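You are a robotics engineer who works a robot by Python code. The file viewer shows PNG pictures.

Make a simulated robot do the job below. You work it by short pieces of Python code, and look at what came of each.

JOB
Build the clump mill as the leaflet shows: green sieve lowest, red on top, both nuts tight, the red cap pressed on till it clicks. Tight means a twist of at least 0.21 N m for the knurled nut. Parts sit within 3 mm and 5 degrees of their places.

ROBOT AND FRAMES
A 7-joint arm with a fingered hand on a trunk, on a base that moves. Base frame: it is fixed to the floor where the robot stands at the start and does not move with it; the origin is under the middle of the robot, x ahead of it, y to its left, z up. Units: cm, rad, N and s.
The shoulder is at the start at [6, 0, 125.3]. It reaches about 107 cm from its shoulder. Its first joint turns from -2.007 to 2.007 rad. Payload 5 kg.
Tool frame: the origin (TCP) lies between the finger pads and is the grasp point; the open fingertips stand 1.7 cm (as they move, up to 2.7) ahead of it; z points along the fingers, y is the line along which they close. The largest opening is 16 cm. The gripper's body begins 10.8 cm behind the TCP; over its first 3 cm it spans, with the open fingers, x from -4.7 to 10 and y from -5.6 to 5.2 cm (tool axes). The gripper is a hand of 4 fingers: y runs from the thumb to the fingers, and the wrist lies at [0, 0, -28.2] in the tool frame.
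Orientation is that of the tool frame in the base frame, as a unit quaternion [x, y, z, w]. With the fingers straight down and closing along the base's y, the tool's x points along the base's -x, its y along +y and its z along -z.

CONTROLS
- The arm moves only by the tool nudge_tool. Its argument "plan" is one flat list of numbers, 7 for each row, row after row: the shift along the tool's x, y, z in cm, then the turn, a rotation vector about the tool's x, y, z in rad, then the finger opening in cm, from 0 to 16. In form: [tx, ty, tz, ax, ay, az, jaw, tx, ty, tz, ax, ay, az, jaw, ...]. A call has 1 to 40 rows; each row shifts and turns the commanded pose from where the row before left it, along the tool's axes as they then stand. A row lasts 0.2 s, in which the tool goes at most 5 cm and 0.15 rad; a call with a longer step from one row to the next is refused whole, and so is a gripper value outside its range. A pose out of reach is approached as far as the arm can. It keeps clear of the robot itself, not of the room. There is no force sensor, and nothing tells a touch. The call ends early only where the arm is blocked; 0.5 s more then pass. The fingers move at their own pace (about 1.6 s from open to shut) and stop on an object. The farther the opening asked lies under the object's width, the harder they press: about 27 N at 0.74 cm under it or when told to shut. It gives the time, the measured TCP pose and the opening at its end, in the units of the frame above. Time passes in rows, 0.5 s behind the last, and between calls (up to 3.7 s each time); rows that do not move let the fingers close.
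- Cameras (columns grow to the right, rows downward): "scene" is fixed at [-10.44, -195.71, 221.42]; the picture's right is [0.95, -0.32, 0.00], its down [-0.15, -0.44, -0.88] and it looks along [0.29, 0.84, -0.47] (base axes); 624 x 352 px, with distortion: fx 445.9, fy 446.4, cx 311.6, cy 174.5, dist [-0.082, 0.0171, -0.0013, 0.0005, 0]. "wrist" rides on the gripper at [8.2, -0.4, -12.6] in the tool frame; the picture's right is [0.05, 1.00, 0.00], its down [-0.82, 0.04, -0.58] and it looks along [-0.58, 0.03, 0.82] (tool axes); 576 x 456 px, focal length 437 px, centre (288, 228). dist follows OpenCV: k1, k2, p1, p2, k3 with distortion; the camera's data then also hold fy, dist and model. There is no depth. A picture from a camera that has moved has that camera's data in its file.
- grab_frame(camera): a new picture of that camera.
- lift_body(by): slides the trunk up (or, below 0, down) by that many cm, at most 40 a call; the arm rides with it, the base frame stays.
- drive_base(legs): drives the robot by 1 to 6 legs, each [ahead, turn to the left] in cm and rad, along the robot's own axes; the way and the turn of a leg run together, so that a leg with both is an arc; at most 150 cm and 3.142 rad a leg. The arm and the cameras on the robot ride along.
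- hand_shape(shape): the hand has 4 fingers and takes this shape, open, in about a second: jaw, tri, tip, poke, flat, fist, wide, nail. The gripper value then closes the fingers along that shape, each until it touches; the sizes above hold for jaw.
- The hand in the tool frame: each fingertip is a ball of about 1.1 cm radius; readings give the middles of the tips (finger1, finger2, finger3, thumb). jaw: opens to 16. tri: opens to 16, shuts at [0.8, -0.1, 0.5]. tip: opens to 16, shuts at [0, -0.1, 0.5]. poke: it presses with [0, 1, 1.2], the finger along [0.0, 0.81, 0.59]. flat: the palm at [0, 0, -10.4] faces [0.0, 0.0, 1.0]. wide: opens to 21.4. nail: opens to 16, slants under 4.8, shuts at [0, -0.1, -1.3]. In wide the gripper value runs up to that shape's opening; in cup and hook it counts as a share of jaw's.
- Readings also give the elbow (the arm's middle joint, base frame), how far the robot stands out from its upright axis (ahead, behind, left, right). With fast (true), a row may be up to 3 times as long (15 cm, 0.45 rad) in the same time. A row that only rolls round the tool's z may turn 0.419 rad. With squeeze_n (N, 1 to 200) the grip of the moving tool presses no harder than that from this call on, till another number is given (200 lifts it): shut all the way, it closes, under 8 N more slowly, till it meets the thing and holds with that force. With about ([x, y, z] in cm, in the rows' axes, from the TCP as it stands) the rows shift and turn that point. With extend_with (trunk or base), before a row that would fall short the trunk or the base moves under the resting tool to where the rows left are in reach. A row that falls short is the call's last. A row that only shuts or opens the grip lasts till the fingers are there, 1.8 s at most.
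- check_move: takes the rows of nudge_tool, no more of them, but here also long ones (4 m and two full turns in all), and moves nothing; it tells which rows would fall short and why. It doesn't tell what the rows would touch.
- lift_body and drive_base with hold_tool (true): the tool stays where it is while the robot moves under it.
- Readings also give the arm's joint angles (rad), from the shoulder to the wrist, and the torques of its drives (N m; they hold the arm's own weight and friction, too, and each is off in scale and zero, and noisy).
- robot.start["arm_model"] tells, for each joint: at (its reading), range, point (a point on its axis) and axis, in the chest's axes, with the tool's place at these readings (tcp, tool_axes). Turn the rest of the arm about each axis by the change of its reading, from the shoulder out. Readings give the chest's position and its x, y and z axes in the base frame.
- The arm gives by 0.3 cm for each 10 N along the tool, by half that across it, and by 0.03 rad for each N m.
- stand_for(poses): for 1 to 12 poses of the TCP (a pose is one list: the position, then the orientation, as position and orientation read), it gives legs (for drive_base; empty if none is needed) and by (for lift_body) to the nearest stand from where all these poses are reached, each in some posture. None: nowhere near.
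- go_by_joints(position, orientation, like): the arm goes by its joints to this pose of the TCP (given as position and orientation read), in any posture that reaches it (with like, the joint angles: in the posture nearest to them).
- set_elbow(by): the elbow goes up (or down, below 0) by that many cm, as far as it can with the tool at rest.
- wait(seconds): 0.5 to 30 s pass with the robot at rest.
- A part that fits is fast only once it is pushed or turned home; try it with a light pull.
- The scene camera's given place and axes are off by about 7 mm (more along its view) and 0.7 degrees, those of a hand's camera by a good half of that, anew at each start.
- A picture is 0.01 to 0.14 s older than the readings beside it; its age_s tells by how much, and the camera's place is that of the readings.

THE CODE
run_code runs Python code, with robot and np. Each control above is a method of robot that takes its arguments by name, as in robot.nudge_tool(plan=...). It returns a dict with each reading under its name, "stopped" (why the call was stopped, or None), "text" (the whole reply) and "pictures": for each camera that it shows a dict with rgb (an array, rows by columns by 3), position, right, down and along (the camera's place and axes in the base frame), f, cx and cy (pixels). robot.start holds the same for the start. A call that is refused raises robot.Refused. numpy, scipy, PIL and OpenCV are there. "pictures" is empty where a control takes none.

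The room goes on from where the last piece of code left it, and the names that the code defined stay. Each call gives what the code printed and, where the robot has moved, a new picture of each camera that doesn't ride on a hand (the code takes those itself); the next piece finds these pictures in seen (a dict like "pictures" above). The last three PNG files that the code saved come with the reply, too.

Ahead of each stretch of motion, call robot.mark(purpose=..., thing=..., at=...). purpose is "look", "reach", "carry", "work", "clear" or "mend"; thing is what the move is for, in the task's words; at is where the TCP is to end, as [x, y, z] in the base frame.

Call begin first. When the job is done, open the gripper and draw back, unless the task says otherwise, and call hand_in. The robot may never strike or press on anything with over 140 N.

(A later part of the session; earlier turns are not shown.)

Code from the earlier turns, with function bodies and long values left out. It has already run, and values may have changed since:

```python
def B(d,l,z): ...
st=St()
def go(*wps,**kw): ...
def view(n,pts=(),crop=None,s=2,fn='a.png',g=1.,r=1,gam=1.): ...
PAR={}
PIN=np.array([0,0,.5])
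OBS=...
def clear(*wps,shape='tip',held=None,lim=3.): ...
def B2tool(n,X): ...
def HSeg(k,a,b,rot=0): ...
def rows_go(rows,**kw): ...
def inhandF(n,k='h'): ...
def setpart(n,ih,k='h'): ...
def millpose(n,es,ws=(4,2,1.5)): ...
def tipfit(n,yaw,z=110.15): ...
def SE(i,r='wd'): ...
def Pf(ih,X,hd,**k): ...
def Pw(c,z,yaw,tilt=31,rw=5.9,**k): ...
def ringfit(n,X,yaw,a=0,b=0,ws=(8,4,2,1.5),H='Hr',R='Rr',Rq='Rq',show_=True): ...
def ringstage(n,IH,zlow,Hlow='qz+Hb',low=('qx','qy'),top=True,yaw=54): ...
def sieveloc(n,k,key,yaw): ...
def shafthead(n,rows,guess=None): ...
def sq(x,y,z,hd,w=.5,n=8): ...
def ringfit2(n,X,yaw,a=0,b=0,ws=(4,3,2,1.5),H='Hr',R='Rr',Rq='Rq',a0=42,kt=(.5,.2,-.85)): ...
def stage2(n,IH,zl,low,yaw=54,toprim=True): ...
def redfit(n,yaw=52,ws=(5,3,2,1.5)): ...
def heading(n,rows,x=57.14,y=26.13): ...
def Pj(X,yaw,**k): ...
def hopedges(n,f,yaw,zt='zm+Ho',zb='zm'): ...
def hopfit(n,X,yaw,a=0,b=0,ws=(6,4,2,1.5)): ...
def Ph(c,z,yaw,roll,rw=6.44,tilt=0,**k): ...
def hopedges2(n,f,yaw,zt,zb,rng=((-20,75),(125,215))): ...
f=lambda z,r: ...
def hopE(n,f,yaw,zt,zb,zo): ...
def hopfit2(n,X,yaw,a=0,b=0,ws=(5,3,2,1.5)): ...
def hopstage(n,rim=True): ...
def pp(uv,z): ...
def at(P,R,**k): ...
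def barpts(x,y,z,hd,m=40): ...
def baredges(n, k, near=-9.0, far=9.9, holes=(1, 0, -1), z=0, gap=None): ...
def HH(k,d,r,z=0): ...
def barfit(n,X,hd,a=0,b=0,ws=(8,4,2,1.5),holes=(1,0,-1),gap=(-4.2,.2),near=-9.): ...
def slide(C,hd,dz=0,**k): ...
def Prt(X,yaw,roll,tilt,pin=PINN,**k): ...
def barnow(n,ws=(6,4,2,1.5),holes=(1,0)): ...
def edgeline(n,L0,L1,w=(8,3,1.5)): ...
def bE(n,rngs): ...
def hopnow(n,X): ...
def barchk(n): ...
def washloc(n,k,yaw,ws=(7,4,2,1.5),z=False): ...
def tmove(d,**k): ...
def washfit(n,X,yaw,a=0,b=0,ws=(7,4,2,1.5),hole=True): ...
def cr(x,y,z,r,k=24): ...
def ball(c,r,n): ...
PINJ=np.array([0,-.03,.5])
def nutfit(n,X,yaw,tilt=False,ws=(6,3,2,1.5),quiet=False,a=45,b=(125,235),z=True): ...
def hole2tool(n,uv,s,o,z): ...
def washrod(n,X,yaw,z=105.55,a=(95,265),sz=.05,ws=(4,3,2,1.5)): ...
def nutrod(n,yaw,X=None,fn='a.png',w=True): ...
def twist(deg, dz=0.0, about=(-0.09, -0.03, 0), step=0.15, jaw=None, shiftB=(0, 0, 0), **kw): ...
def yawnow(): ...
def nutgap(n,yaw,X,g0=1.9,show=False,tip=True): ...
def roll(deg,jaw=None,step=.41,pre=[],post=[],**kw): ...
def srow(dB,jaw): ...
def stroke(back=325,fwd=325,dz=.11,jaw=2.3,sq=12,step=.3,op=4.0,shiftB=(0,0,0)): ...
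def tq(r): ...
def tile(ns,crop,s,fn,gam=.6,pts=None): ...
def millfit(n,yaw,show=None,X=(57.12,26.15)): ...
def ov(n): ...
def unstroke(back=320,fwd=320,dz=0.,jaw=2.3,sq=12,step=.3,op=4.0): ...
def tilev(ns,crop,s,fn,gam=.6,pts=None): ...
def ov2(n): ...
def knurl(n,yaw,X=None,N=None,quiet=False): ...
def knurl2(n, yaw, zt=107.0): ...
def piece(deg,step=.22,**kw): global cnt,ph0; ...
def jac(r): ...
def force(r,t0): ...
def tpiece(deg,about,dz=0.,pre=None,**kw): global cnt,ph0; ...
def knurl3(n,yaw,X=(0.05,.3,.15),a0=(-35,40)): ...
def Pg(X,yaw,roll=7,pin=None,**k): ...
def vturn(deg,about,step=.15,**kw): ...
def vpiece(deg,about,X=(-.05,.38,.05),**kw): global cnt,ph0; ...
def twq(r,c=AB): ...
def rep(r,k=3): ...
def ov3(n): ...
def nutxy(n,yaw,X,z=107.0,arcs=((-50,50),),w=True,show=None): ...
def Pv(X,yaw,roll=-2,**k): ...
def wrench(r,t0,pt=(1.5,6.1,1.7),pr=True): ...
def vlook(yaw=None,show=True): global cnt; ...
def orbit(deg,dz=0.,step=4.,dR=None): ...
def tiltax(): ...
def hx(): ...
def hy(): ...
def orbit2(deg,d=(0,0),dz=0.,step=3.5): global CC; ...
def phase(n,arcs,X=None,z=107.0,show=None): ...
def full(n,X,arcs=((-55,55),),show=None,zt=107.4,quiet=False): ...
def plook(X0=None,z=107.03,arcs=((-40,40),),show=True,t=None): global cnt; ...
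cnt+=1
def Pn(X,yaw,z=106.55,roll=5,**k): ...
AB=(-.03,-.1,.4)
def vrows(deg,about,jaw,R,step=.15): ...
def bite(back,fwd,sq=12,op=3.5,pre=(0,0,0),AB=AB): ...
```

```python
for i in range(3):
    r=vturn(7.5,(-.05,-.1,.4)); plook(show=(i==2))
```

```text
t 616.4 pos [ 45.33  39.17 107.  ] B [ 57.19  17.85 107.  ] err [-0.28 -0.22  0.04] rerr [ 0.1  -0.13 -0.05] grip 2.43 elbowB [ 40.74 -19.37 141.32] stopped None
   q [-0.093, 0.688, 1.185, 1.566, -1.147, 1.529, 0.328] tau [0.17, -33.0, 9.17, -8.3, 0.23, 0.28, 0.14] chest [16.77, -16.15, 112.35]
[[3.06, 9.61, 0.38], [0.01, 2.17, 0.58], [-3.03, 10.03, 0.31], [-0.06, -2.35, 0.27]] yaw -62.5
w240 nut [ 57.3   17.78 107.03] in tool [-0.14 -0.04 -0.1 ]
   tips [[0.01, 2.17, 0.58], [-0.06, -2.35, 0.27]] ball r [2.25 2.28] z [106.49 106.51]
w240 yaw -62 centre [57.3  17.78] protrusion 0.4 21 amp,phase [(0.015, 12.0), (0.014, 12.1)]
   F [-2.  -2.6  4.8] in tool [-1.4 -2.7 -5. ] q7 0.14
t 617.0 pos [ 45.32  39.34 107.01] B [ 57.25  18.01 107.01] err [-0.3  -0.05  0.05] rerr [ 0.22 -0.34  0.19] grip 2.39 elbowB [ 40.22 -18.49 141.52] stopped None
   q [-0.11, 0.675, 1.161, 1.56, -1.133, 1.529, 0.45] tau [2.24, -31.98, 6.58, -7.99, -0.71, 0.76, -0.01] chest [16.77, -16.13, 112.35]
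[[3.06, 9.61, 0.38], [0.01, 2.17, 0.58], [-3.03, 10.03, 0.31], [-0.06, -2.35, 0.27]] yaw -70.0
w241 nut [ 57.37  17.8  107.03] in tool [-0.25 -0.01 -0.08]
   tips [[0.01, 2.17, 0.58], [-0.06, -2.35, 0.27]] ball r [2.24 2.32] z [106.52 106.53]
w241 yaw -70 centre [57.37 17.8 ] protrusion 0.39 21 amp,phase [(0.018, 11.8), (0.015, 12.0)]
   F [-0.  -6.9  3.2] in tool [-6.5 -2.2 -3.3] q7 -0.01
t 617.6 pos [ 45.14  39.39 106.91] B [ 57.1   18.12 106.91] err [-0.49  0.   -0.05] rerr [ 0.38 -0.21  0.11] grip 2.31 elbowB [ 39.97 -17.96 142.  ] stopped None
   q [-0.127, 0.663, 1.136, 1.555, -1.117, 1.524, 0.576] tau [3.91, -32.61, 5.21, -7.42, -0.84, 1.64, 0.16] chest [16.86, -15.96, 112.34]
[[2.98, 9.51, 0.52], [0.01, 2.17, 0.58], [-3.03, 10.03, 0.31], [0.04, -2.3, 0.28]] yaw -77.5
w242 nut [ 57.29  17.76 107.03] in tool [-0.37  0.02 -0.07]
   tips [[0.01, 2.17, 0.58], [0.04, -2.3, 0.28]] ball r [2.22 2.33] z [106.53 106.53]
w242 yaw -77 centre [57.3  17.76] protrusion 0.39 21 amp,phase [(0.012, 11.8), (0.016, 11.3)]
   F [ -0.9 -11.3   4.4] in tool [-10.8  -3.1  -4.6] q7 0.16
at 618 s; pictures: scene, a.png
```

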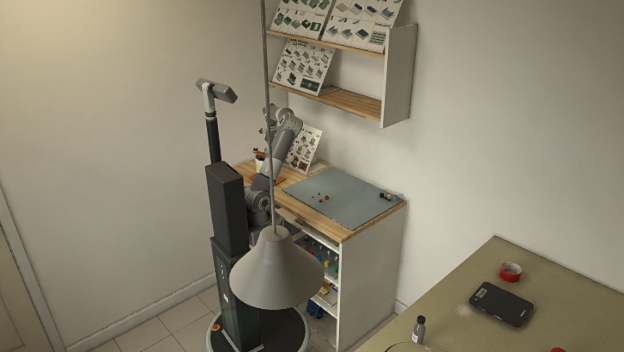

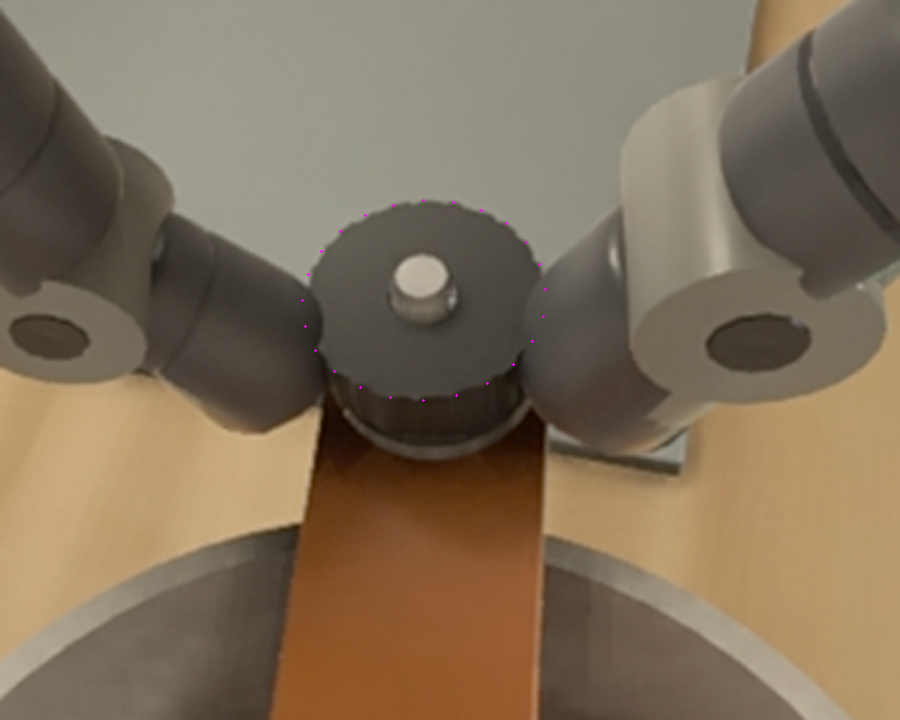

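```python
r=rows_go([[0,0,0,0,0,0,3.5]]+vrows(-12,AB,3.5,st.R)); t0r=np.array(tq(r)); plook()
qs=[]
for i in range(3): 
    r=robot.wait(seconds=.5); qs.append(tq(r)); 
print(np.array(qs)); st.r=r
```

```text
t 619.6 pos [ 45.56  39.19 107.18] B [ 57.41  17.77 107.18] err [-0.05 -0.21  0.22] rerr [ 0.11 -0.18  0.16] grip 3.49 elbowB [ 40.62 -19.   141.11] stopped None
   q [-0.099, 0.682, 1.175, 1.56, -1.141, 1.536, 0.372] tau [0.13, -29.69, 8.95, -7.57, -0.14, -0.38, -0.08] chest [16.91, -16.23, 112.28]
w243 nut [ 57.42  17.74 107.03] in tool [-0.06  0.02  0.03]
   tips [[0.05, 2.81, 0.64], [-0.05, -3.02, 0.45]] ball r [2.82 3.01] z [106.6  106.42]
w243 yaw -65 centre [57.42 17.74] protrusion 0.4 21 amp,phase [(0.013, 12.6), (0.015, 12.7)]
   F [0. 0. 0.] in tool [0. 0. 0.] q7 -0.08
[[ -0.04 -30.52   8.55  -7.89  -0.09  -0.26   0.02]
 [  0.41 -30.15   8.41  -7.92  -0.16  -0.28  -0.05]
 [  0.03 -30.17   8.25  -7.75  -0.08  -0.3   -0.03]]
at 621 s; pictures: scene, a.png
```

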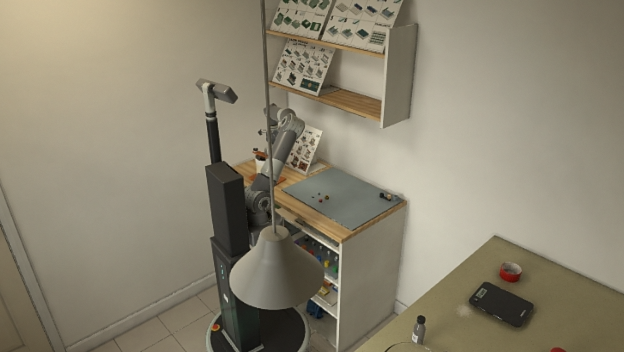

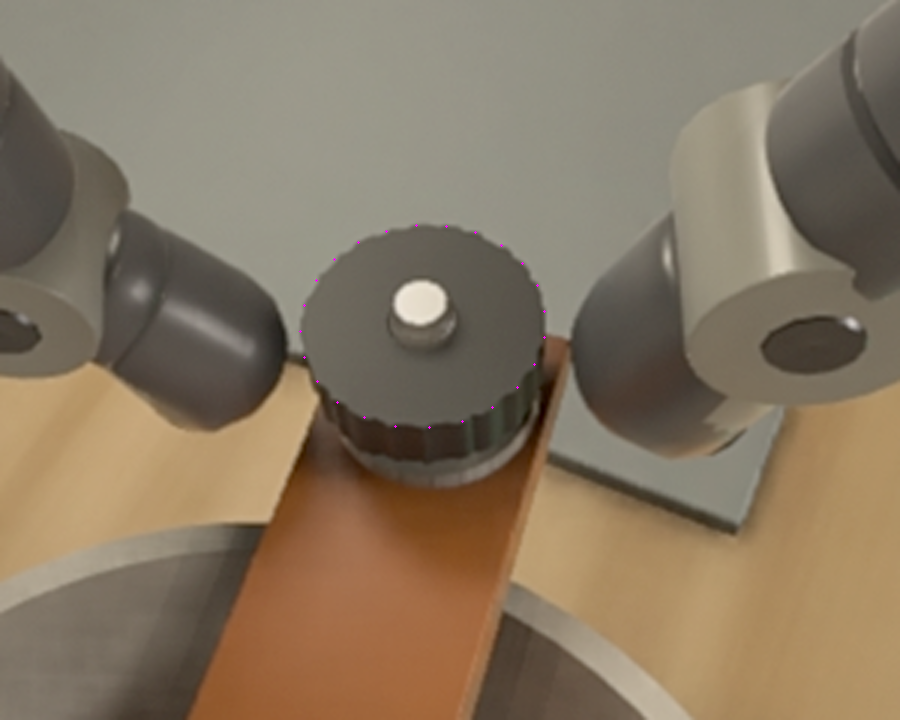

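```python
t0r=np.mean(qs+[t0r],0)
r=rows_go([[-.09,.1,.03,0,0,0,3.1],[0,0,0,0,0,0,0],[0,0,0,0,0,0,0],[0,0,0,0,0,0,0]],squeeze_n=200); plook()
```

```text
t 622.7 pos [ 45.5   39.17 107.05] B [ 57.35  17.78 107.05] err [-0.25 -0.24  0.12] rerr [-0.1  -0.09  0.16] grip 2.71 elbowB [ 40.62 -19.   141.11] stopped None
   q [-0.099, 0.684, 1.173, 1.557, -1.143, 1.538, 0.367] tau [0.47, -31.95, 9.05, -7.99, -0.27, -0.39, 0.09] chest [16.92, -16.23, 112.28]
w244 nut [ 57.34  17.69 107.03] in tool [ 0.03 -0.1  -0.01]
   tips [[-0.04, 2.08, 0.46], [-0.05, -2.46, 0.37]] ball r [2.2  2.34] z [106.69 106.5 ]
w244 yaw -65 centre [57.34 17.69] protrusion 0.4 21 amp,phase [(0.016, 12.7), (0.014, 12.3)]
   F [ 0.3 -0.3  2. ] in tool [-0.4  0.3 -2. ] q7 0.09
at 623 s; pictures: scene, a.png
```

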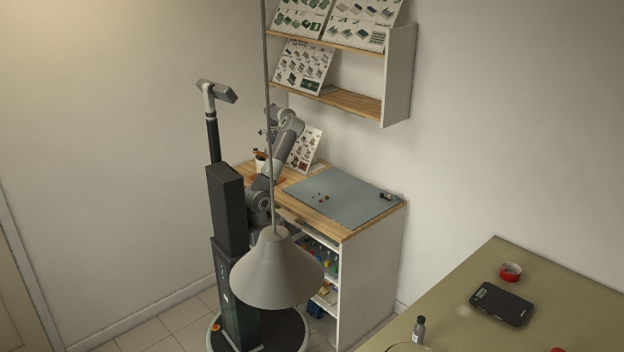

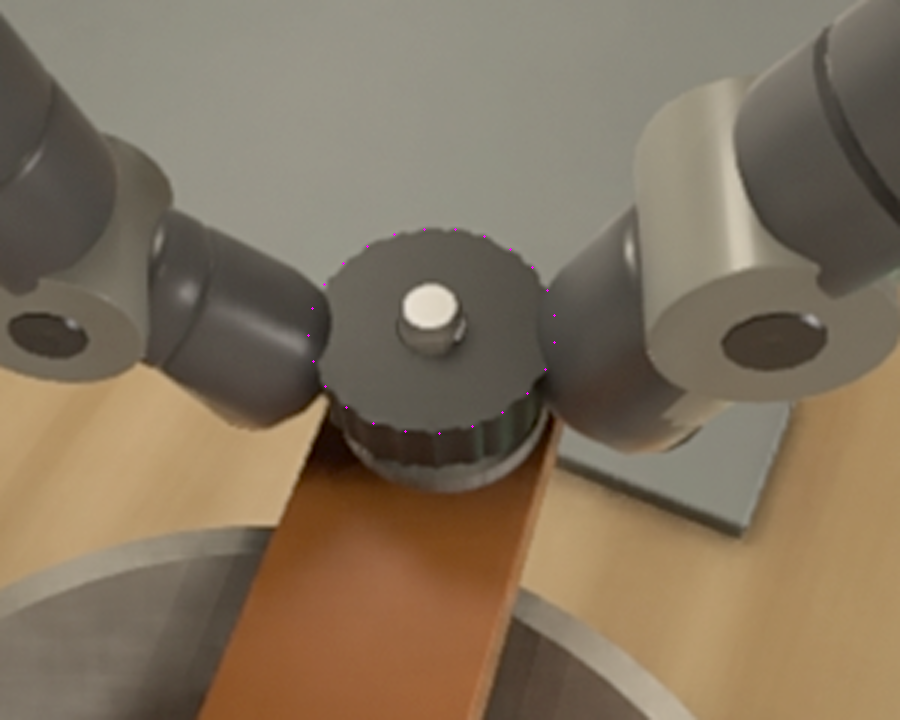

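```python
def q7(k=3):
    v=[tq(st.r)[6]]
    for i in range(k): r=robot.wait(seconds=.5); v.append(tq(r)[6])
    print('   q7',v,'twist',round(np.mean(v)-t0r[6],3))
r=vturn(8,(0,-.12,.4)); plook(); q7(2)
```

```text
t 623.3 pos [ 45.52  39.16 107.07] B [ 57.36  17.76 107.07] err [-0.24 -0.24  0.14] rerr [-0.02 -0.13  0.05] grip 2.73 elbowB [ 40.24 -18.48 141.56] stopped None
   q [-0.117, 0.67, 1.147, 1.552, -1.127, 1.538, 0.499] tau [-0.15, -32.28, 8.52, -8.26, 0.1, 0.18, 0.07] chest [16.92, -16.21, 112.28]
[[2.99, 9.53, 0.52], [-0.03, 2.24, 0.55], [-3.01, 9.93, 0.3], [-0.05, -2.46, 0.37]] yaw -73.5
w245 nut [ 57.36  17.71 107.03] in tool [ 0.04 -0.1   0.01]
   tips [[-0.03, 2.24, 0.55], [-0.05, -2.46, 0.37]] ball r [2.37 2.33] z [106.64 106.52]
w245 yaw -73 centre [57.36 17.71] protrusion 0.39 21 amp,phase [(0.014, 11.3), (0.015, 11.9)]
   F [-1.5 -1.6  3.7] in tool [-1.1 -1.7 -3.9] q7 0.07
   q7 [0.07, 0.07, 0.08] twist 0.108
at 624 s; pictures: scene, a.png
```

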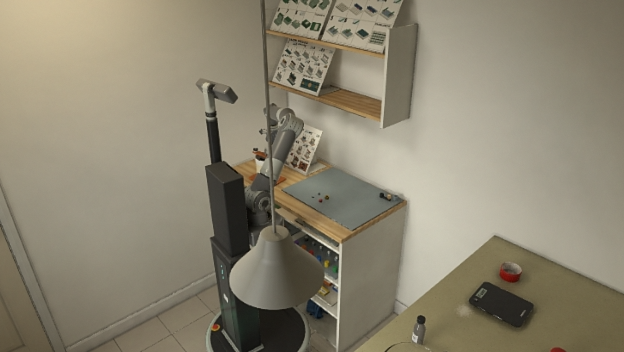

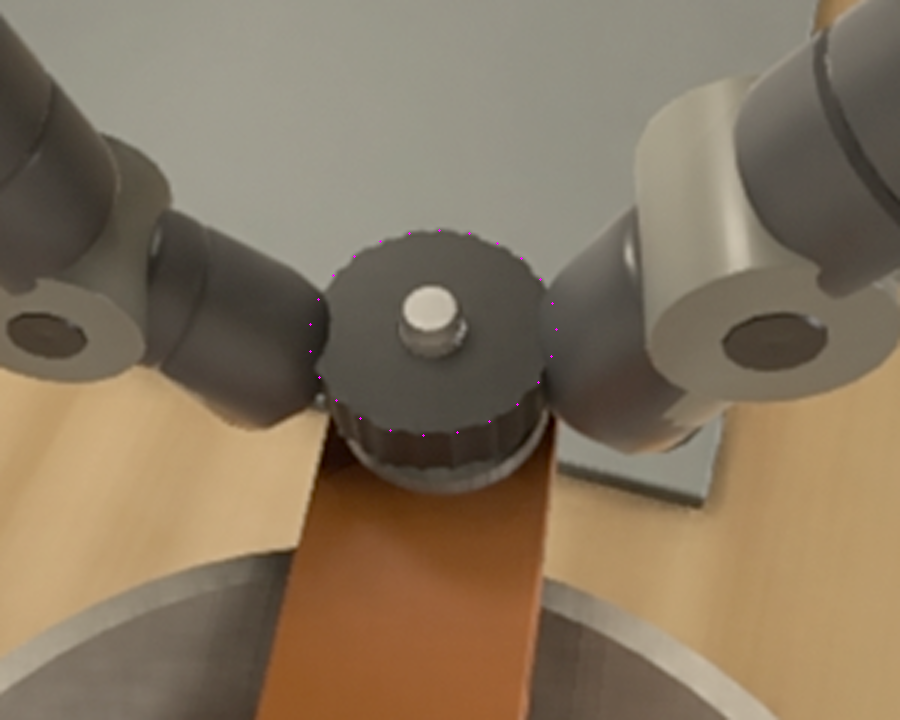

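```python
for i in range(2):
    r=vturn(8,(0,-.12,.4)); plook(show=(i==1)); q7(1)
```

```text
t 625.0 pos [ 45.51  39.14 107.07] B [ 57.34  17.75 107.07] err [-0.26 -0.25  0.14] rerr [ 0.02 -0.03 -0.21] grip 2.64 elbowB [ 39.87 -18.13 142.27] stopped None
   q [-0.134, 0.658, 1.121, 1.55, -1.112, 1.534, 0.635] tau [-0.85, -31.61, 8.66, -8.35, 0.13, -0.55, 0.0] chest [16.94, -16.23, 112.28]
[[2.99, 9.53, 0.52], [0.02, 2.05, 0.56], [-3.01, 9.93, 0.3], [0.02, -2.4, 0.23]] yaw -81.5
w246 nut [ 57.37  17.82 107.03] in tool [ 0.11 -0.07 -0.07]
   tips [[0.02, 2.05, 0.56], [0.02, -2.4, 0.23]] ball r [2.16 2.31] z [106.54 106.59]
w246 yaw -82 centre [57.37 17.82] protrusion 0.38 21 amp,phase [(0.014, 11.9), (0.011, 11.6)]
   F [-0.4  1.5  1.5] in tool [ 1.5 -0.  -1.5] q7 0.0
   q7 [0.0, 0.06] twist 0.065
t 626.0 pos [ 45.5   39.17 107.1 ] B [ 57.35  17.78 107.1 ] err [-0.27 -0.21  0.17] rerr [-0.14 -0.09 -0.08] grip 2.64 elbowB [ 39.81 -17.82 141.64] stopped None
   q [-0.143, 0.66, 1.114, 1.541, -1.119, 1.548, 0.766] tau [0.41, -32.02, 7.66, -8.45, -0.39, -0.01, 0.18] chest [16.94, -16.22, 112.31]
[[2.99, 9.53, 0.52], [0.02, 2.05, 0.56], [-3.01, 9.93, 0.3], [0.02, -2.4, 0.23]] yaw -89.5
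w247 nut [ 57.37  17.77 107.03] in tool [ 0.03 -0.09  0.01]
   tips [[0.02, 2.05, 0.56], [0.02, -2.4, 0.23]] ball r [2.17 2.29] z [106.61 106.67]
w247 yaw -90 centre [57.39 17.77] protrusion 0.38 21 amp,phase [(0.016, 11.4), (0.015, 12.6)]
   F [ 0.1 -2.   2.9] in tool [-2.   0.3 -2.9] q7 0.18
   q7 [0.18, 0.11] twist 0.18
at 626 s; pictures: scene, a.png
```

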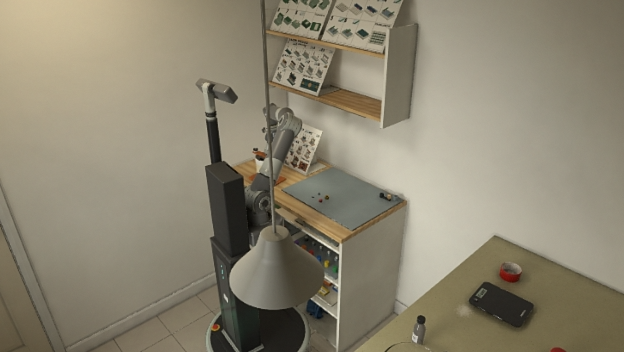

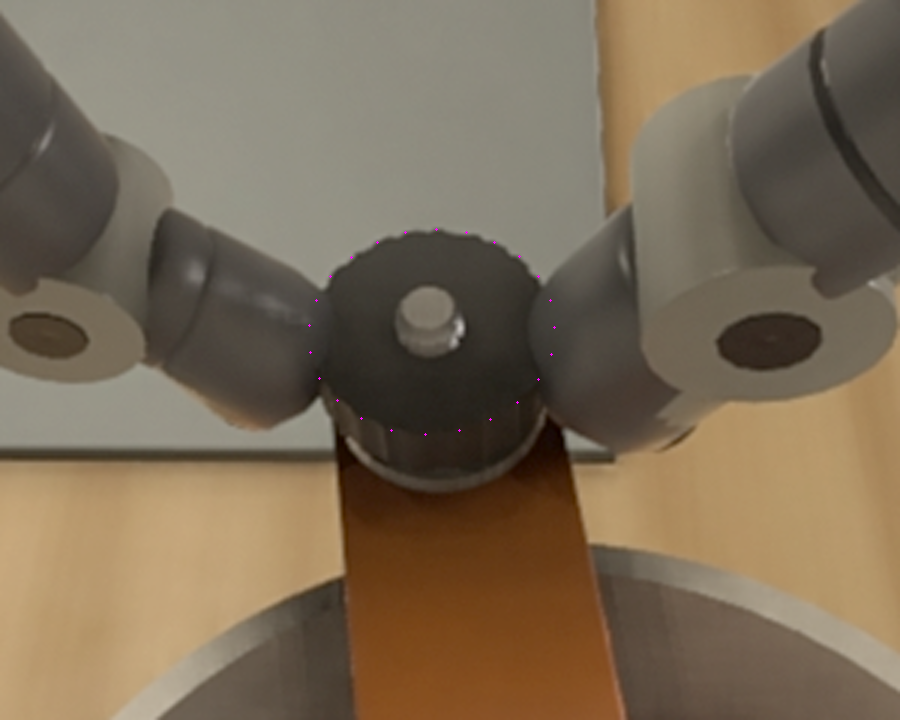

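```python
for i in range(3):
    r=vturn(8,(0,-.12,.4)); plook(show=(i==2)); q7(1)
```

```text
t 627.1 pos [ 45.53  39.12 106.95] B [ 57.35  17.72 106.95] err [-0.25 -0.25  0.02] rerr [-0.09 -0.03  0.42] grip 2.64 elbowB [ 39.6  -17.56 141.94] stopped None
   q [-0.162, 0.651, 1.086, 1.534, -1.105, 1.55, 0.888] tau [0.08, -30.73, 7.01, -7.71, 0.11, 0.0, 0.27] chest [16.92, -16.23, 112.31]
[[2.99, 9.53, 0.52], [-0.02, 2.23, 0.51], [-3.01, 9.93, 0.3], [0.02, -2.4, 0.23]] yaw -97.5
w248 nut [ 57.31  17.77 107.03] in tool [ 0.15 -0.1  -0.06]
   tips [[-0.02, 2.23, 0.51], [0.02, -2.4, 0.23]] ball r [2.37 2.28] z [106.61 106.6 ]
w248 yaw -97 centre [57.33 17.76] protrusion 0.37 21 amp,phase [(0.015, 9.0), (0.02, 9.9)]
   F [-0.9 -1.1  0.3] in tool [-1.2 -0.7 -0.3] q7 0.27
   q7 [0.27, 0.22] twist 0.28
t 628.2 pos [ 45.54  38.87 107.02] B [ 57.26  17.49 107.02] err [-0.24 -0.48  0.09] rerr [ 0.09 -0.07 -0.05] grip 2.65 elbowB [ 39.38 -17.44 142.23] stopped None
   q [-0.173, 0.635, 1.061, 1.539, -1.084, 1.541, 1.026] tau [-2.04, -30.72, 9.61, -8.92, 0.42, -1.74, 0.08] chest [16.79, -16.28, 112.29]
[[2.99, 9.53, 0.52], [-0.09, 2.1, 0.52], [-3.01, 9.93, 0.3], [0.02, -2.4, 0.23]] yaw -105.5
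w249 nut [ 57.36  17.79 107.03] in tool [ 0.41 -0.07  0.  ]
   tips [[-0.09, 2.1, 0.52], [0.02, -2.4, 0.23]] ball r [2.26 2.34] z [106.65 106.66]
w249 yaw -105 centre [57.37 17.78] protrusion 0.38 21 amp,phase [(0.013, 9.5), (0.015, 11.1)]
   F [ 1.1  7.  -0.9] in tool [ 7.1 -0.9  0.9] q7 0.08
   q7 [0.08, 0.09] twist 0.12
t 629.2 pos [ 45.49  38.85 107.01] B [ 57.21  17.49 107.01] err [-0.29 -0.49  0.08] rerr [-0.25  0.18  0.07] grip 2.65 elbowB [ 39.17 -16.74 142.21] stopped None
   q [-0.195, 0.63, 1.031, 1.525, -1.07, 1.555, 1.145] tau [-1.88, -30.88, 7.74, -9.5, -0.47, -1.79, 0.18] chest [16.79, -16.28, 112.29]
[[2.99, 9.53, 0.52], [-0.09, 2.1, 0.52], [-3.01, 9.93, 0.3], [0.02, -2.4, 0.23]] yaw -113.5
w250 nut [ 57.37  17.87 107.03] in tool [ 0.45 -0.07 -0.03]
   tips [[-0.09, 2.1, 0.52], [0.02, -2.4, 0.23]] ball r [2.26 2.36] z [106.6  106.64]
w250 yaw -113 centre [57.37 17.87] protrusion 0.39 21 amp,phase [(0.015, 9.9), (0.013, 10.5)]
   F [ 3.5  5.4 -0.9] in tool [6.3 1.  1. ] q7 0.18
   q7 [0.18, 0.08] twist 0.165
at 630 s; pictures: scene, a.png
```

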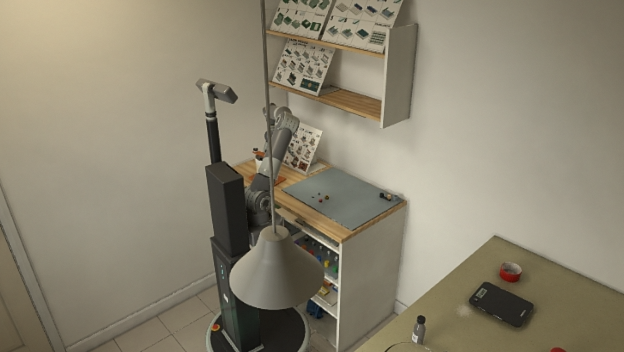

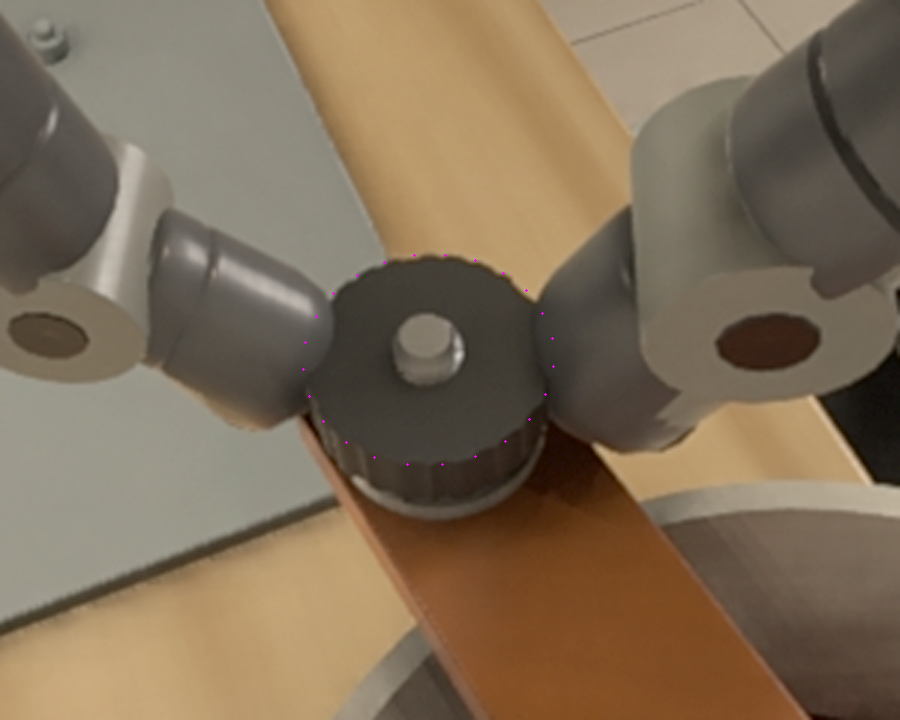

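```python
robot.mark(purpose='reach',thing='left knurled nut',at=list(B(54.2,34.7,107.0)))
RR=np.array([57.39,17.77]); RL=np.array([54.19,34.73]); SH=(RR+RL)/2
OBS['rodR']=('v',*RR,107.4,.39); OBS['nutR']=('v',*RR,107.05,1.5); OBS['rodL']=('v',*RL,107.4,.39); OBS['nutL']=('v',*RL,107.05,1.5)
for k in ['shaft','pan','rotor']: OBS[k]=('v',*SH,*OBS[k][3:])
r=rows_go([[0,0,0,0,0,0,4.0]]); plook(show=False)
W=[dict(p=st.p+[0,0,3.0],jaw=4.2,v=2.5),Pn(RR+[-.5,3],-102,z=112.6,roll=3.5,jaw=4.4,w=.14),Pn(RL+[.4,-3],-70,z=112.6,roll=3.5,w=.14),Pn(RL,-58,z=108.8,roll=3.5,jaw=4.0,v=2.5,w=.14)]
clear(*W,shape='tip')
```

```text
t 631.2 pos [ 45.56  39.16 107.07] B [ 57.4   17.75 107.07] err [-0.22 -0.18  0.14] rerr [ 0.   -0.06 -0.16] grip 4.22 elbowB [ 39.11 -16.85 142.41] stopped None
   q [-0.199, 0.632, 1.03, 1.522, -1.072, 1.553, 1.152] tau [0.09, -31.67, 7.08, -7.97, -0.23, -0.18, -0.03] chest [16.81, -16.13, 112.34]
w251 nut [ 57.47  17.83 107.03] in tool [ 0.14 -0.04  0.01]
   tips [[0.02, 3.14, 0.63], [-0.01, -3.25, 0.39]] ball r [3.22 3.18] z [106.61 106.46]
w251 yaw -114 centre [57.47 17.83] protrusion 0.38 20 amp,phase [(0.015, 10.2), (0.013, 11.0)]
   F [ 0.1 -1.   1.2] in tool [-0.9  0.6 -1.1] q7 -0.03
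9 rows, reach 72.4 {'rodR': (1.7, 0), 'rodL': (1.5, 8), 'shaft': (2.2, 4), 'nutR': (1.0, 0), 'nutL': (0.7, 8)} every row is in reach
at 631 s; pictures: scene
```

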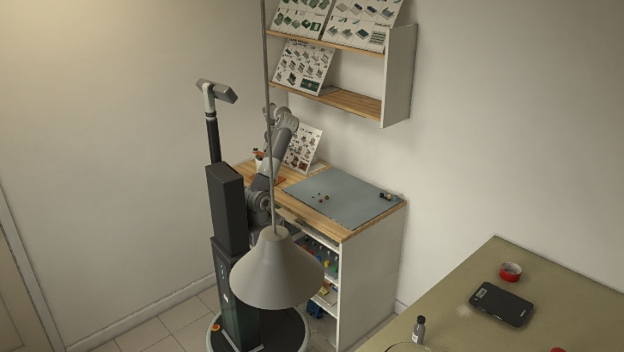

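```python
r=go(*W)
n=plook(RL,z=107.0,show=False); view(n,[cr(*RL,107.,1.48),cr(*SH,105.25,.8)],gam=.7)
```

```text
t 633.5 pos [ 35.81  53.45 109.11] B [ 54.15  34.74 109.11] err [-0.07 -0.24  0.12] rerr [ 0.25 -0.3  -0.31] grip 3.88 elbowB [ 40.11  -3.28 135.42] stopped None
   q [-0.644, 0.876, 0.981, 1.019, -1.304, 1.805, 0.201] tau [0.12, -41.23, 7.54, -7.17, -0.04, -0.32, -0.01] chest [16.8, -16.15, 112.32]
w252 nut [ 54.31  34.6  107.  ] in tool [-0.24 -0.03  2.11]
   tips [[-0.02, 2.9, 0.62], [0.02, -3.24, 0.35]] ball r [2.83 3.33] z [108.69 108.54]
w252 yaw -58 centre [54.31 34.61] protrusion 0.43 21 amp,phase [(0.014, 4.8), (0.015, 4.0)]
   F [-0.9 -1.6  8.7] in tool [-0.9 -1.  -8.8] q7 -0.01
at 634 s; pictures: scene, a.png
```

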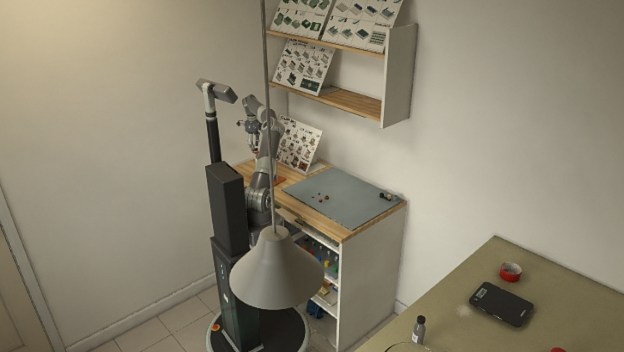

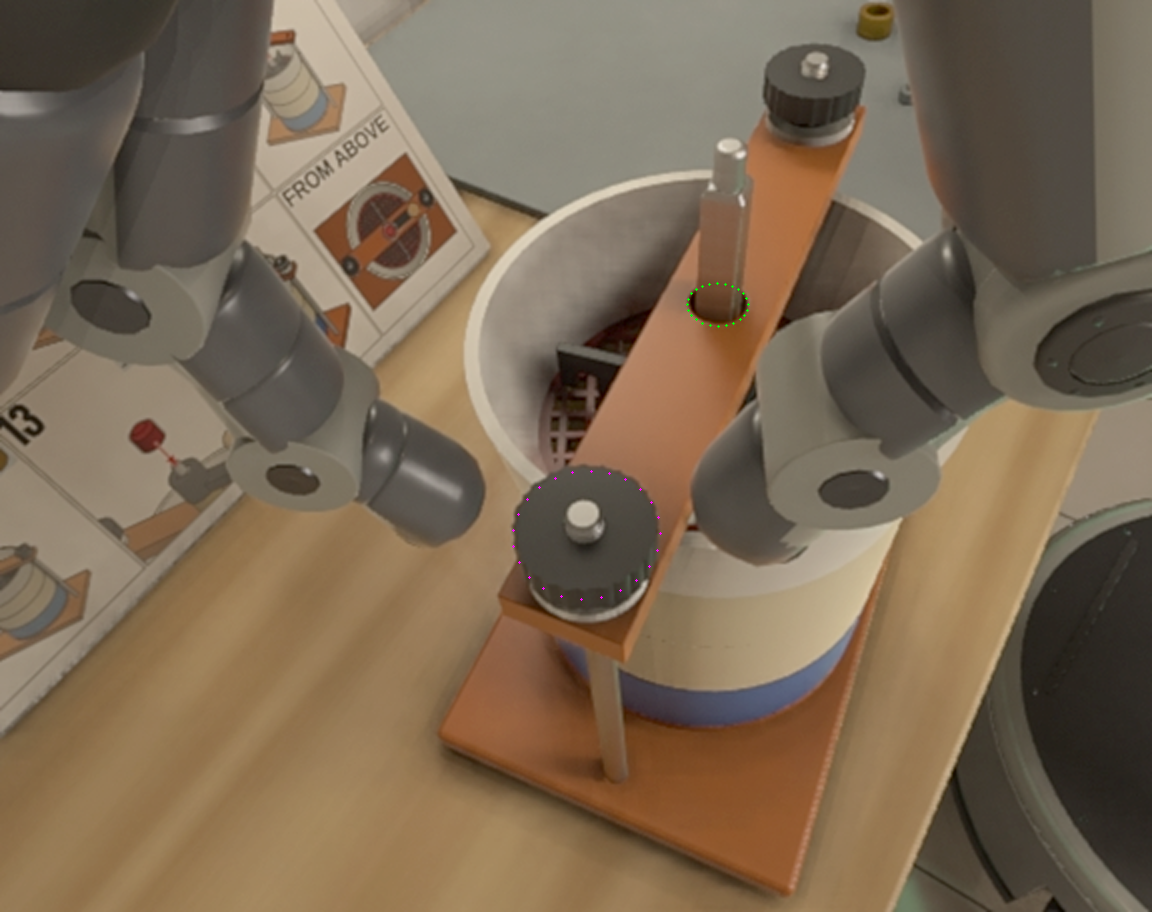

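```python
RL=np.array([54.31,34.6]); ERR=np.array([-.08,-.24,.12])
r=go(Pn(RL,-56,z=106.67,roll=3.5,jaw=3.5,v=1.2)); t0r=np.array(tq(r)); n=plook(RL,z=107.0)
```

```text
t 634.6 pos [ 35.99  53.53 107.09] B [ 54.35  34.74 107.09] err [-0.15 -0.18  0.23] rerr [ 0.29 -0.12 -0.52] grip 3.36 elbowB [ 41.01  -4.16 134.52] stopped None
   q [-0.614, 0.906, 1.014, 1.059, -1.325, 1.761, 0.211] tau [-0.14, -41.7, 8.1, -7.4, -0.11, -0.4, -0.04] chest [16.81, -16.13, 112.33]
w253 nut [ 54.31  34.68 107.  ] in tool [-0.02 -0.13  0.03]
   tips [[0.04, 2.73, 0.57], [-0.02, -2.87, 0.36]] ball r [2.89 2.71] z [106.65 106.49]
w253 yaw -56 centre [54.31 34.68] protrusion 0.42 21 amp,phase [(0.011, 3.9), (0.016, 4.5)]
   F [0. 0. 0.] in tool [0. 0. 0.] q7 -0.04
at 635 s; pictures: scene, a.png
```

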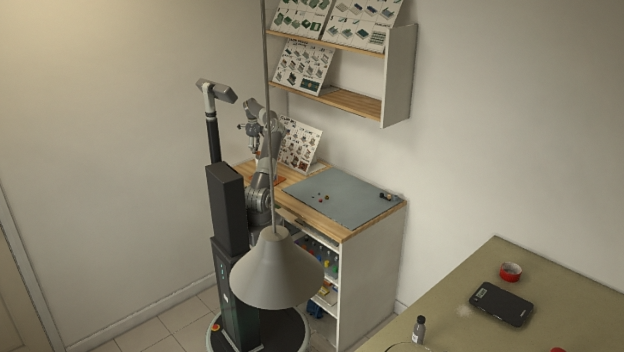

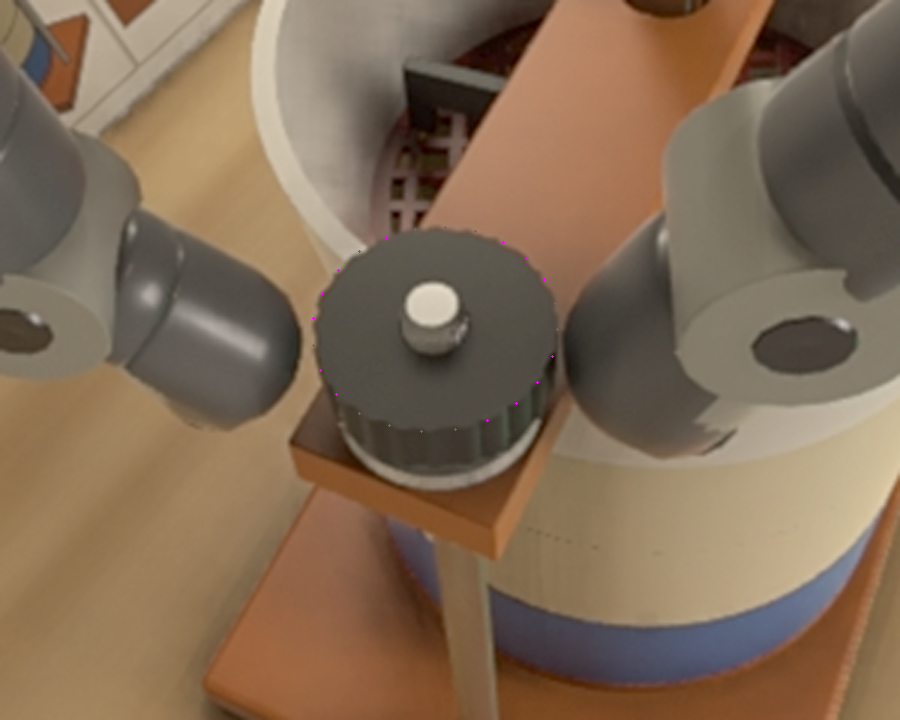

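```python
robot.mark(purpose='work',thing='left knurled nut',at=list(st.p))
t0r[6]=-.035
r=rows_go([[0,0,0,0,0,0,0],[0,0,0,0,0,0,0],[0,0,0,0,0,0,0]],squeeze_n=200); plook(RL,z=107.0,show=False)
for i in range(2):
    r=vturn(6,(0,-.12,.4)); plook(RL,z=107.0,show=(i==1)); q7(1)
```

```text
t 636.3 pos [ 35.94  53.48 107.05] B [ 54.28  34.71 107.05] err [-0.2  -0.23  0.19] rerr [ 0.12 -0.31 -0.53] grip 2.5 elbowB [ 41.01  -4.16 134.52] stopped None
   q [-0.614, 0.904, 1.016, 1.063, -1.323, 1.759, 0.218] tau [0.46, -44.05, 8.55, -8.02, -0.57, -1.08, -0.07] chest [16.8, -16.13, 112.33]
w254 nut [ 54.36  34.6  107.  ] in tool [-0.06 -0.06  0.  ]
   tips [[-0.02, 2.16, 0.58], [-0.05, -2.39, 0.41]] ball r [2.26 2.3 ] z [106.57 106.44]
w254 yaw -57 centre [54.36 34.61] protrusion 0.43 21 amp,phase [(0.013, 4.7), (0.014, 4.9)]
   F [1.8 1.6 2. ] in tool [ 0.3  2.5 -1.9] q7 -0.07
t 637.0 pos [ 35.96  53.55 107.14] B [ 54.33  34.77 107.14] err [-0.19 -0.16  0.28] rerr [ 0.09 -0.14 -0.04] grip 2.45 elbowB [ 41.25  -3.81 134.74] stopped None
   q [-0.623, 0.901, 1.0, 1.056, -1.318, 1.765, 0.304] tau [0.34, -43.4, 8.2, -8.39, -0.75, -0.66, 0.07] chest [16.8, -16.12, 112.33]
[[2.98, 9.76, 0.47], [-0.02, 2.16, 0.58], [-2.99, 9.72, 0.42], [-0.05, -2.39, 0.41]] yaw -62.0
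w255 nut [ 54.39  34.6  107.  ] in tool [-0.02 -0.04  0.01]
   tips [[-0.02, 2.16, 0.58], [-0.05, -2.39, 0.41]] ball r [2.23 2.32] z [106.57 106.45]
w255 yaw -62 centre [54.38 34.6 ] protrusion 0.43 21 amp,phase [(0.013, 5.2), (0.015, 4.9)]
   F [ 1.7 -0.2  2.3] in tool [-1.   1.6 -2.3] q7 0.07
   q7 [0.07, 0.07] twist 0.105
t 638.0 pos [ 35.92  53.56 107.15] B [ 54.3   34.79 107.15] err [-0.24 -0.14  0.29] rerr [ 0.01 -0.19  0.3 ] grip 2.44 elbowB [ 40.98  -3.82 134.88] stopped None
   q [-0.635, 0.899, 0.983, 1.047, -1.312, 1.772, 0.394] tau [0.46, -43.62, 7.77, -8.81, -0.48, -0.49, 0.13] chest [16.8, -16.12, 112.33]
[[2.98, 9.76, 0.47], [-0.02, 2.16, 0.58], [-2.99, 9.72, 0.42], [-0.05, -2.39, 0.41]] yaw -68.0
w256 nut [ 54.37  34.65 107.  ] in tool [-0.09 -0.01  0.06]
   tips [[-0.02, 2.16, 0.58], [-0.05, -2.39, 0.41]] ball r [2.2  2.35] z [106.62 106.5 ]
w256 yaw -68 centre [54.36 34.64] protrusion 0.43 21 amp,phase [(0.014, 3.8), (0.02, 4.8)]
   F [ 1.  -0.7  3.1] in tool [-1.   0.9 -3.1] q7 0.13
   q7 [0.13, 0.15] twist 0.175
at 638 s; pictures: scene, a.png
```

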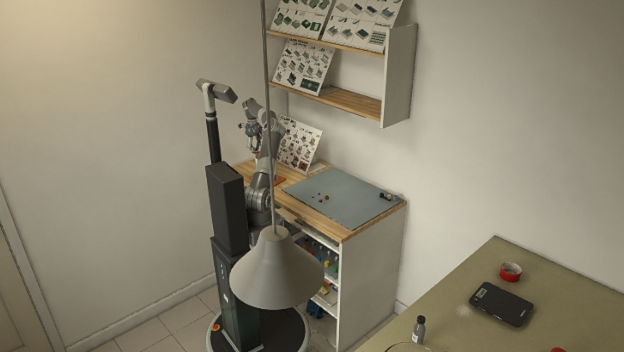

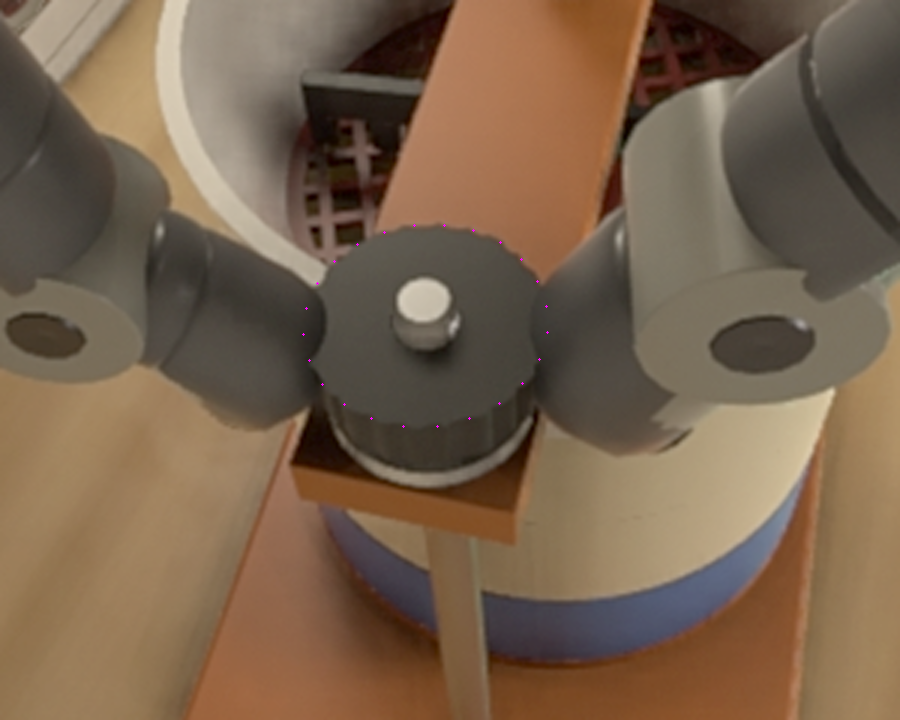

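```python
for i in range(4):
    r=vturn(5,(0,-.12,.4)); plook(RL,z=107.0,show=(i==3)); q7(1)
    if abs(B2tool(f'w{cnt-1}',[PAR['qx'],PAR['qy'],107.])[0])>.4: break
```

```text
t 639.0 pos [ 35.96  53.53 107.16] B [ 54.32  34.75 107.16] err [-0.2  -0.16  0.3 ] rerr [-0.29 -0.15  0.05] grip 2.45 elbowB [ 41.02  -3.4  134.43] stopped None
   q [-0.646, 0.897, 0.967, 1.038, -1.307, 1.778, 0.476] tau [-0.04, -44.02, 7.83, -8.43, -0.37, -0.58, 0.26] chest [16.81, -16.13, 112.33]
[[2.98, 9.76, 0.47], [-0.02, 2.16, 0.58], [-2.99, 9.72, 0.42], [-0.05, -2.39, 0.41]] yaw -73.0
w257 nut [ 54.36  34.64 107.  ] in tool [-0.03 -0.01  0.07]
   tips [[-0.02, 2.16, 0.58], [-0.05, -2.39, 0.41]] ball r [2.2  2.35] z [106.62 106.52]
w257 yaw -73 centre [54.35 34.64] protrusion 0.43 21 amp,phase [(0.02, 2.9), (0.015, 4.0)]
   F [0.8 0.  2.9] in tool [-0.2  0.9 -2.8] q7 0.26
   q7 [0.26, 0.26] twist 0.295
t 640.0 pos [ 35.79  53.66 107.04] B [ 54.22  34.94 107.04] err [-0.38 -0.03  0.18] rerr [ 0.18 -0.1   0.35] grip 2.45 elbowB [ 40.29  -3.34 134.69] stopped None
   q [-0.653, 0.894, 0.956, 1.037, -1.302, 1.775, 0.56] tau [2.87, -41.65, 5.39, -7.74, -1.12, 0.48, 0.12] chest [16.93, -15.97, 112.31]
[[2.98, 9.76, 0.47], [-0.02, 2.16, 0.58], [-2.99, 9.72, 0.42], [-0.05, -2.39, 0.41]] yaw -78.0
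w258 nut [ 54.42  34.69 107.  ] in tool [-0.2   0.02  0.01]
   tips [[-0.02, 2.16, 0.58], [-0.05, -2.39, 0.41]] ball r [2.18 2.38] z [106.57 106.44]
w258 yaw -78 centre [54.41 34.69] protrusion 0.42 21 amp,phase [(0.012, 3.0), (0.018, 4.2)]
   F [ 1.8 -6.7  0.7] in tool [-6.9  0.4 -0.7] q7 0.12
   q7 [0.12, 0.14] twist 0.165
t 641.0 pos [ 35.81  53.81 106.98] B [ 54.3   35.07 106.98] err [-0.36  0.13  0.12] rerr [0.37 0.07 0.12] grip 2.43 elbowB [ 40.17  -3.01 135.17] stopped None
   q [-0.661, 0.892, 0.944, 1.03, -1.295, 1.777, 0.646] tau [4.5, -42.93, 4.27, -7.63, -1.5, 1.22, 0.12] chest [16.94, -15.93, 112.3]
[[2.98, 9.76, 0.47], [-0.02, 2.16, 0.58], [-2.99, 9.72, 0.42], [0.01, -2.32, 0.43]] yaw -83.0
w259 nut [ 54.4   34.75 107.  ] in tool [-0.28  0.02 -0.05]
   tips [[-0.02, 2.16, 0.58], [0.01, -2.32, 0.43]] ball r [2.19 2.33] z [106.51 106.37]
w259 yaw -83 centre [54.39 34.75] protrusion 0.42 21 amp,phase [(0.014, 3.3), (0.014, 4.4)]
   F [  1.8 -11.3   2.5] in tool [-11.4   0.6  -2.5] q7 0.12
   q7 [0.12, 0.1] twist 0.145
t 642.0 pos [ 35.76  53.88 107.02] B [ 54.28  35.15 107.02] err [-0.42  0.21  0.16] rerr [0.43 0.02 0.6 ] grip 2.42 elbowB [ 39.97  -2.72 134.59] stopped None
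   q [-0.668, 0.892, 0.934, 1.025, -1.288, 1.777, 0.723] tau [5.1, -43.87, 4.7, -6.94, -1.04, 1.58, 0.16] chest [16.81, -16.1, 112.34]
[[2.98, 9.76, 0.47], [-0.02, 2.16, 0.58], [-2.99, 9.72, 0.42], [0.01, -2.32, 0.43]] yaw -88.0
w260 nut [ 54.35  34.69 107.  ] in tool [-0.44  0.02  0.05]
   tips [[-0.02, 2.16, 0.58], [0.01, -2.32, 0.43]] ball r [2.21 2.36] z [106.61 106.47]
w260 yaw -87 centre [54.35 34.69] protrusion 0.43 21 amp,phase [(0.013, 3.0), (0.016, 4.7)]
   F [  0.3 -12.4   3.3] in tool [-12.4   0.1  -3.3] q7 0.16
   q7 [0.16, 0.2] twist 0.215
at 643 s; pictures: scene, a.png
```

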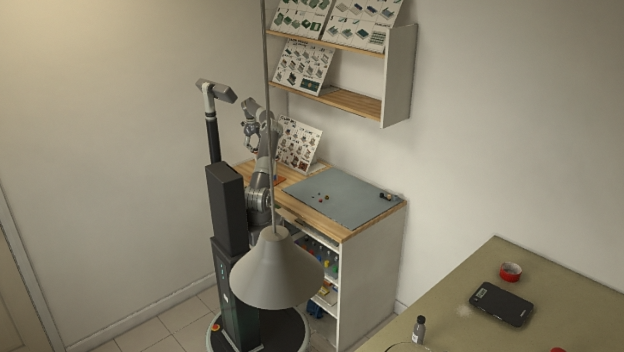

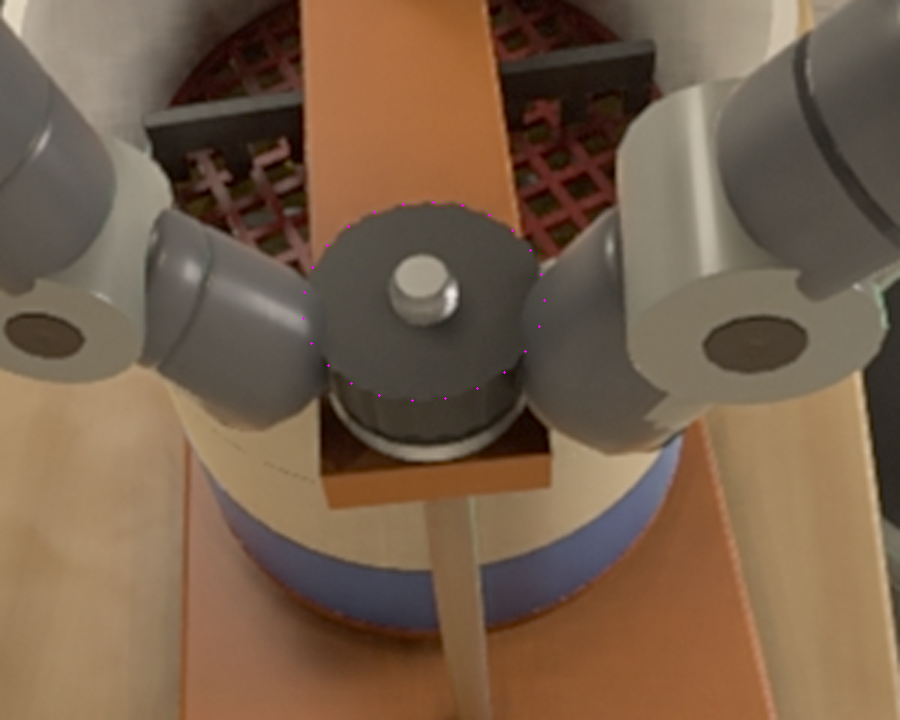

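```python
robot.mark(purpose='clear',thing='left knurled nut',at=list(st.p+[0,0,6]))
r=rows_go([[0,0,0,0,0,0,4.2],[0,0,-1.5,0,0,0,4.6],[0,0,-2.5,0,0,0,5]])
n=plook(RL,z=107.0,show=False)
print(PIN,PINJ)
view(n,gam=.7)
```

```text
t 644.6 pos [ 35.84  53.31 110.95] B [ 54.12  34.6  110.95] err [-0.12 -0.26  0.1 ] rerr [ 0.07 -0.14 -0.08] grip 5.02 elbowB [ 39.25  -2.49 135.51] stopped None
   q [-0.693, 0.867, 0.932, 0.946, -1.328, 1.895, 0.651] tau [-0.51, -41.39, 6.41, -7.77, -0.25, -0.14, -0.06] chest [16.97, -16.1, 112.36]
w261 nut [ 54.33  34.71 107.  ] in tool [ 0.11 -0.11  3.96]
   tips [[0.03, 3.54, 0.58], [-0.06, -3.79, 0.37]] ball r [3.43 3.91] z [110.6  110.35]
w261 yaw -88 centre [54.34 34.71] protrusion 0.43 21 amp,phase [(0.011, 3.9), (0.01, 4.9)]
   F [ 0.  -1.3 -0.1] in tool [-1.3 -0.   0.1] q7 -0.06
[0.  0.  0.5] [ 0.   -0.03  0.5 ]
at 645 s; pictures: scene, a.png
```

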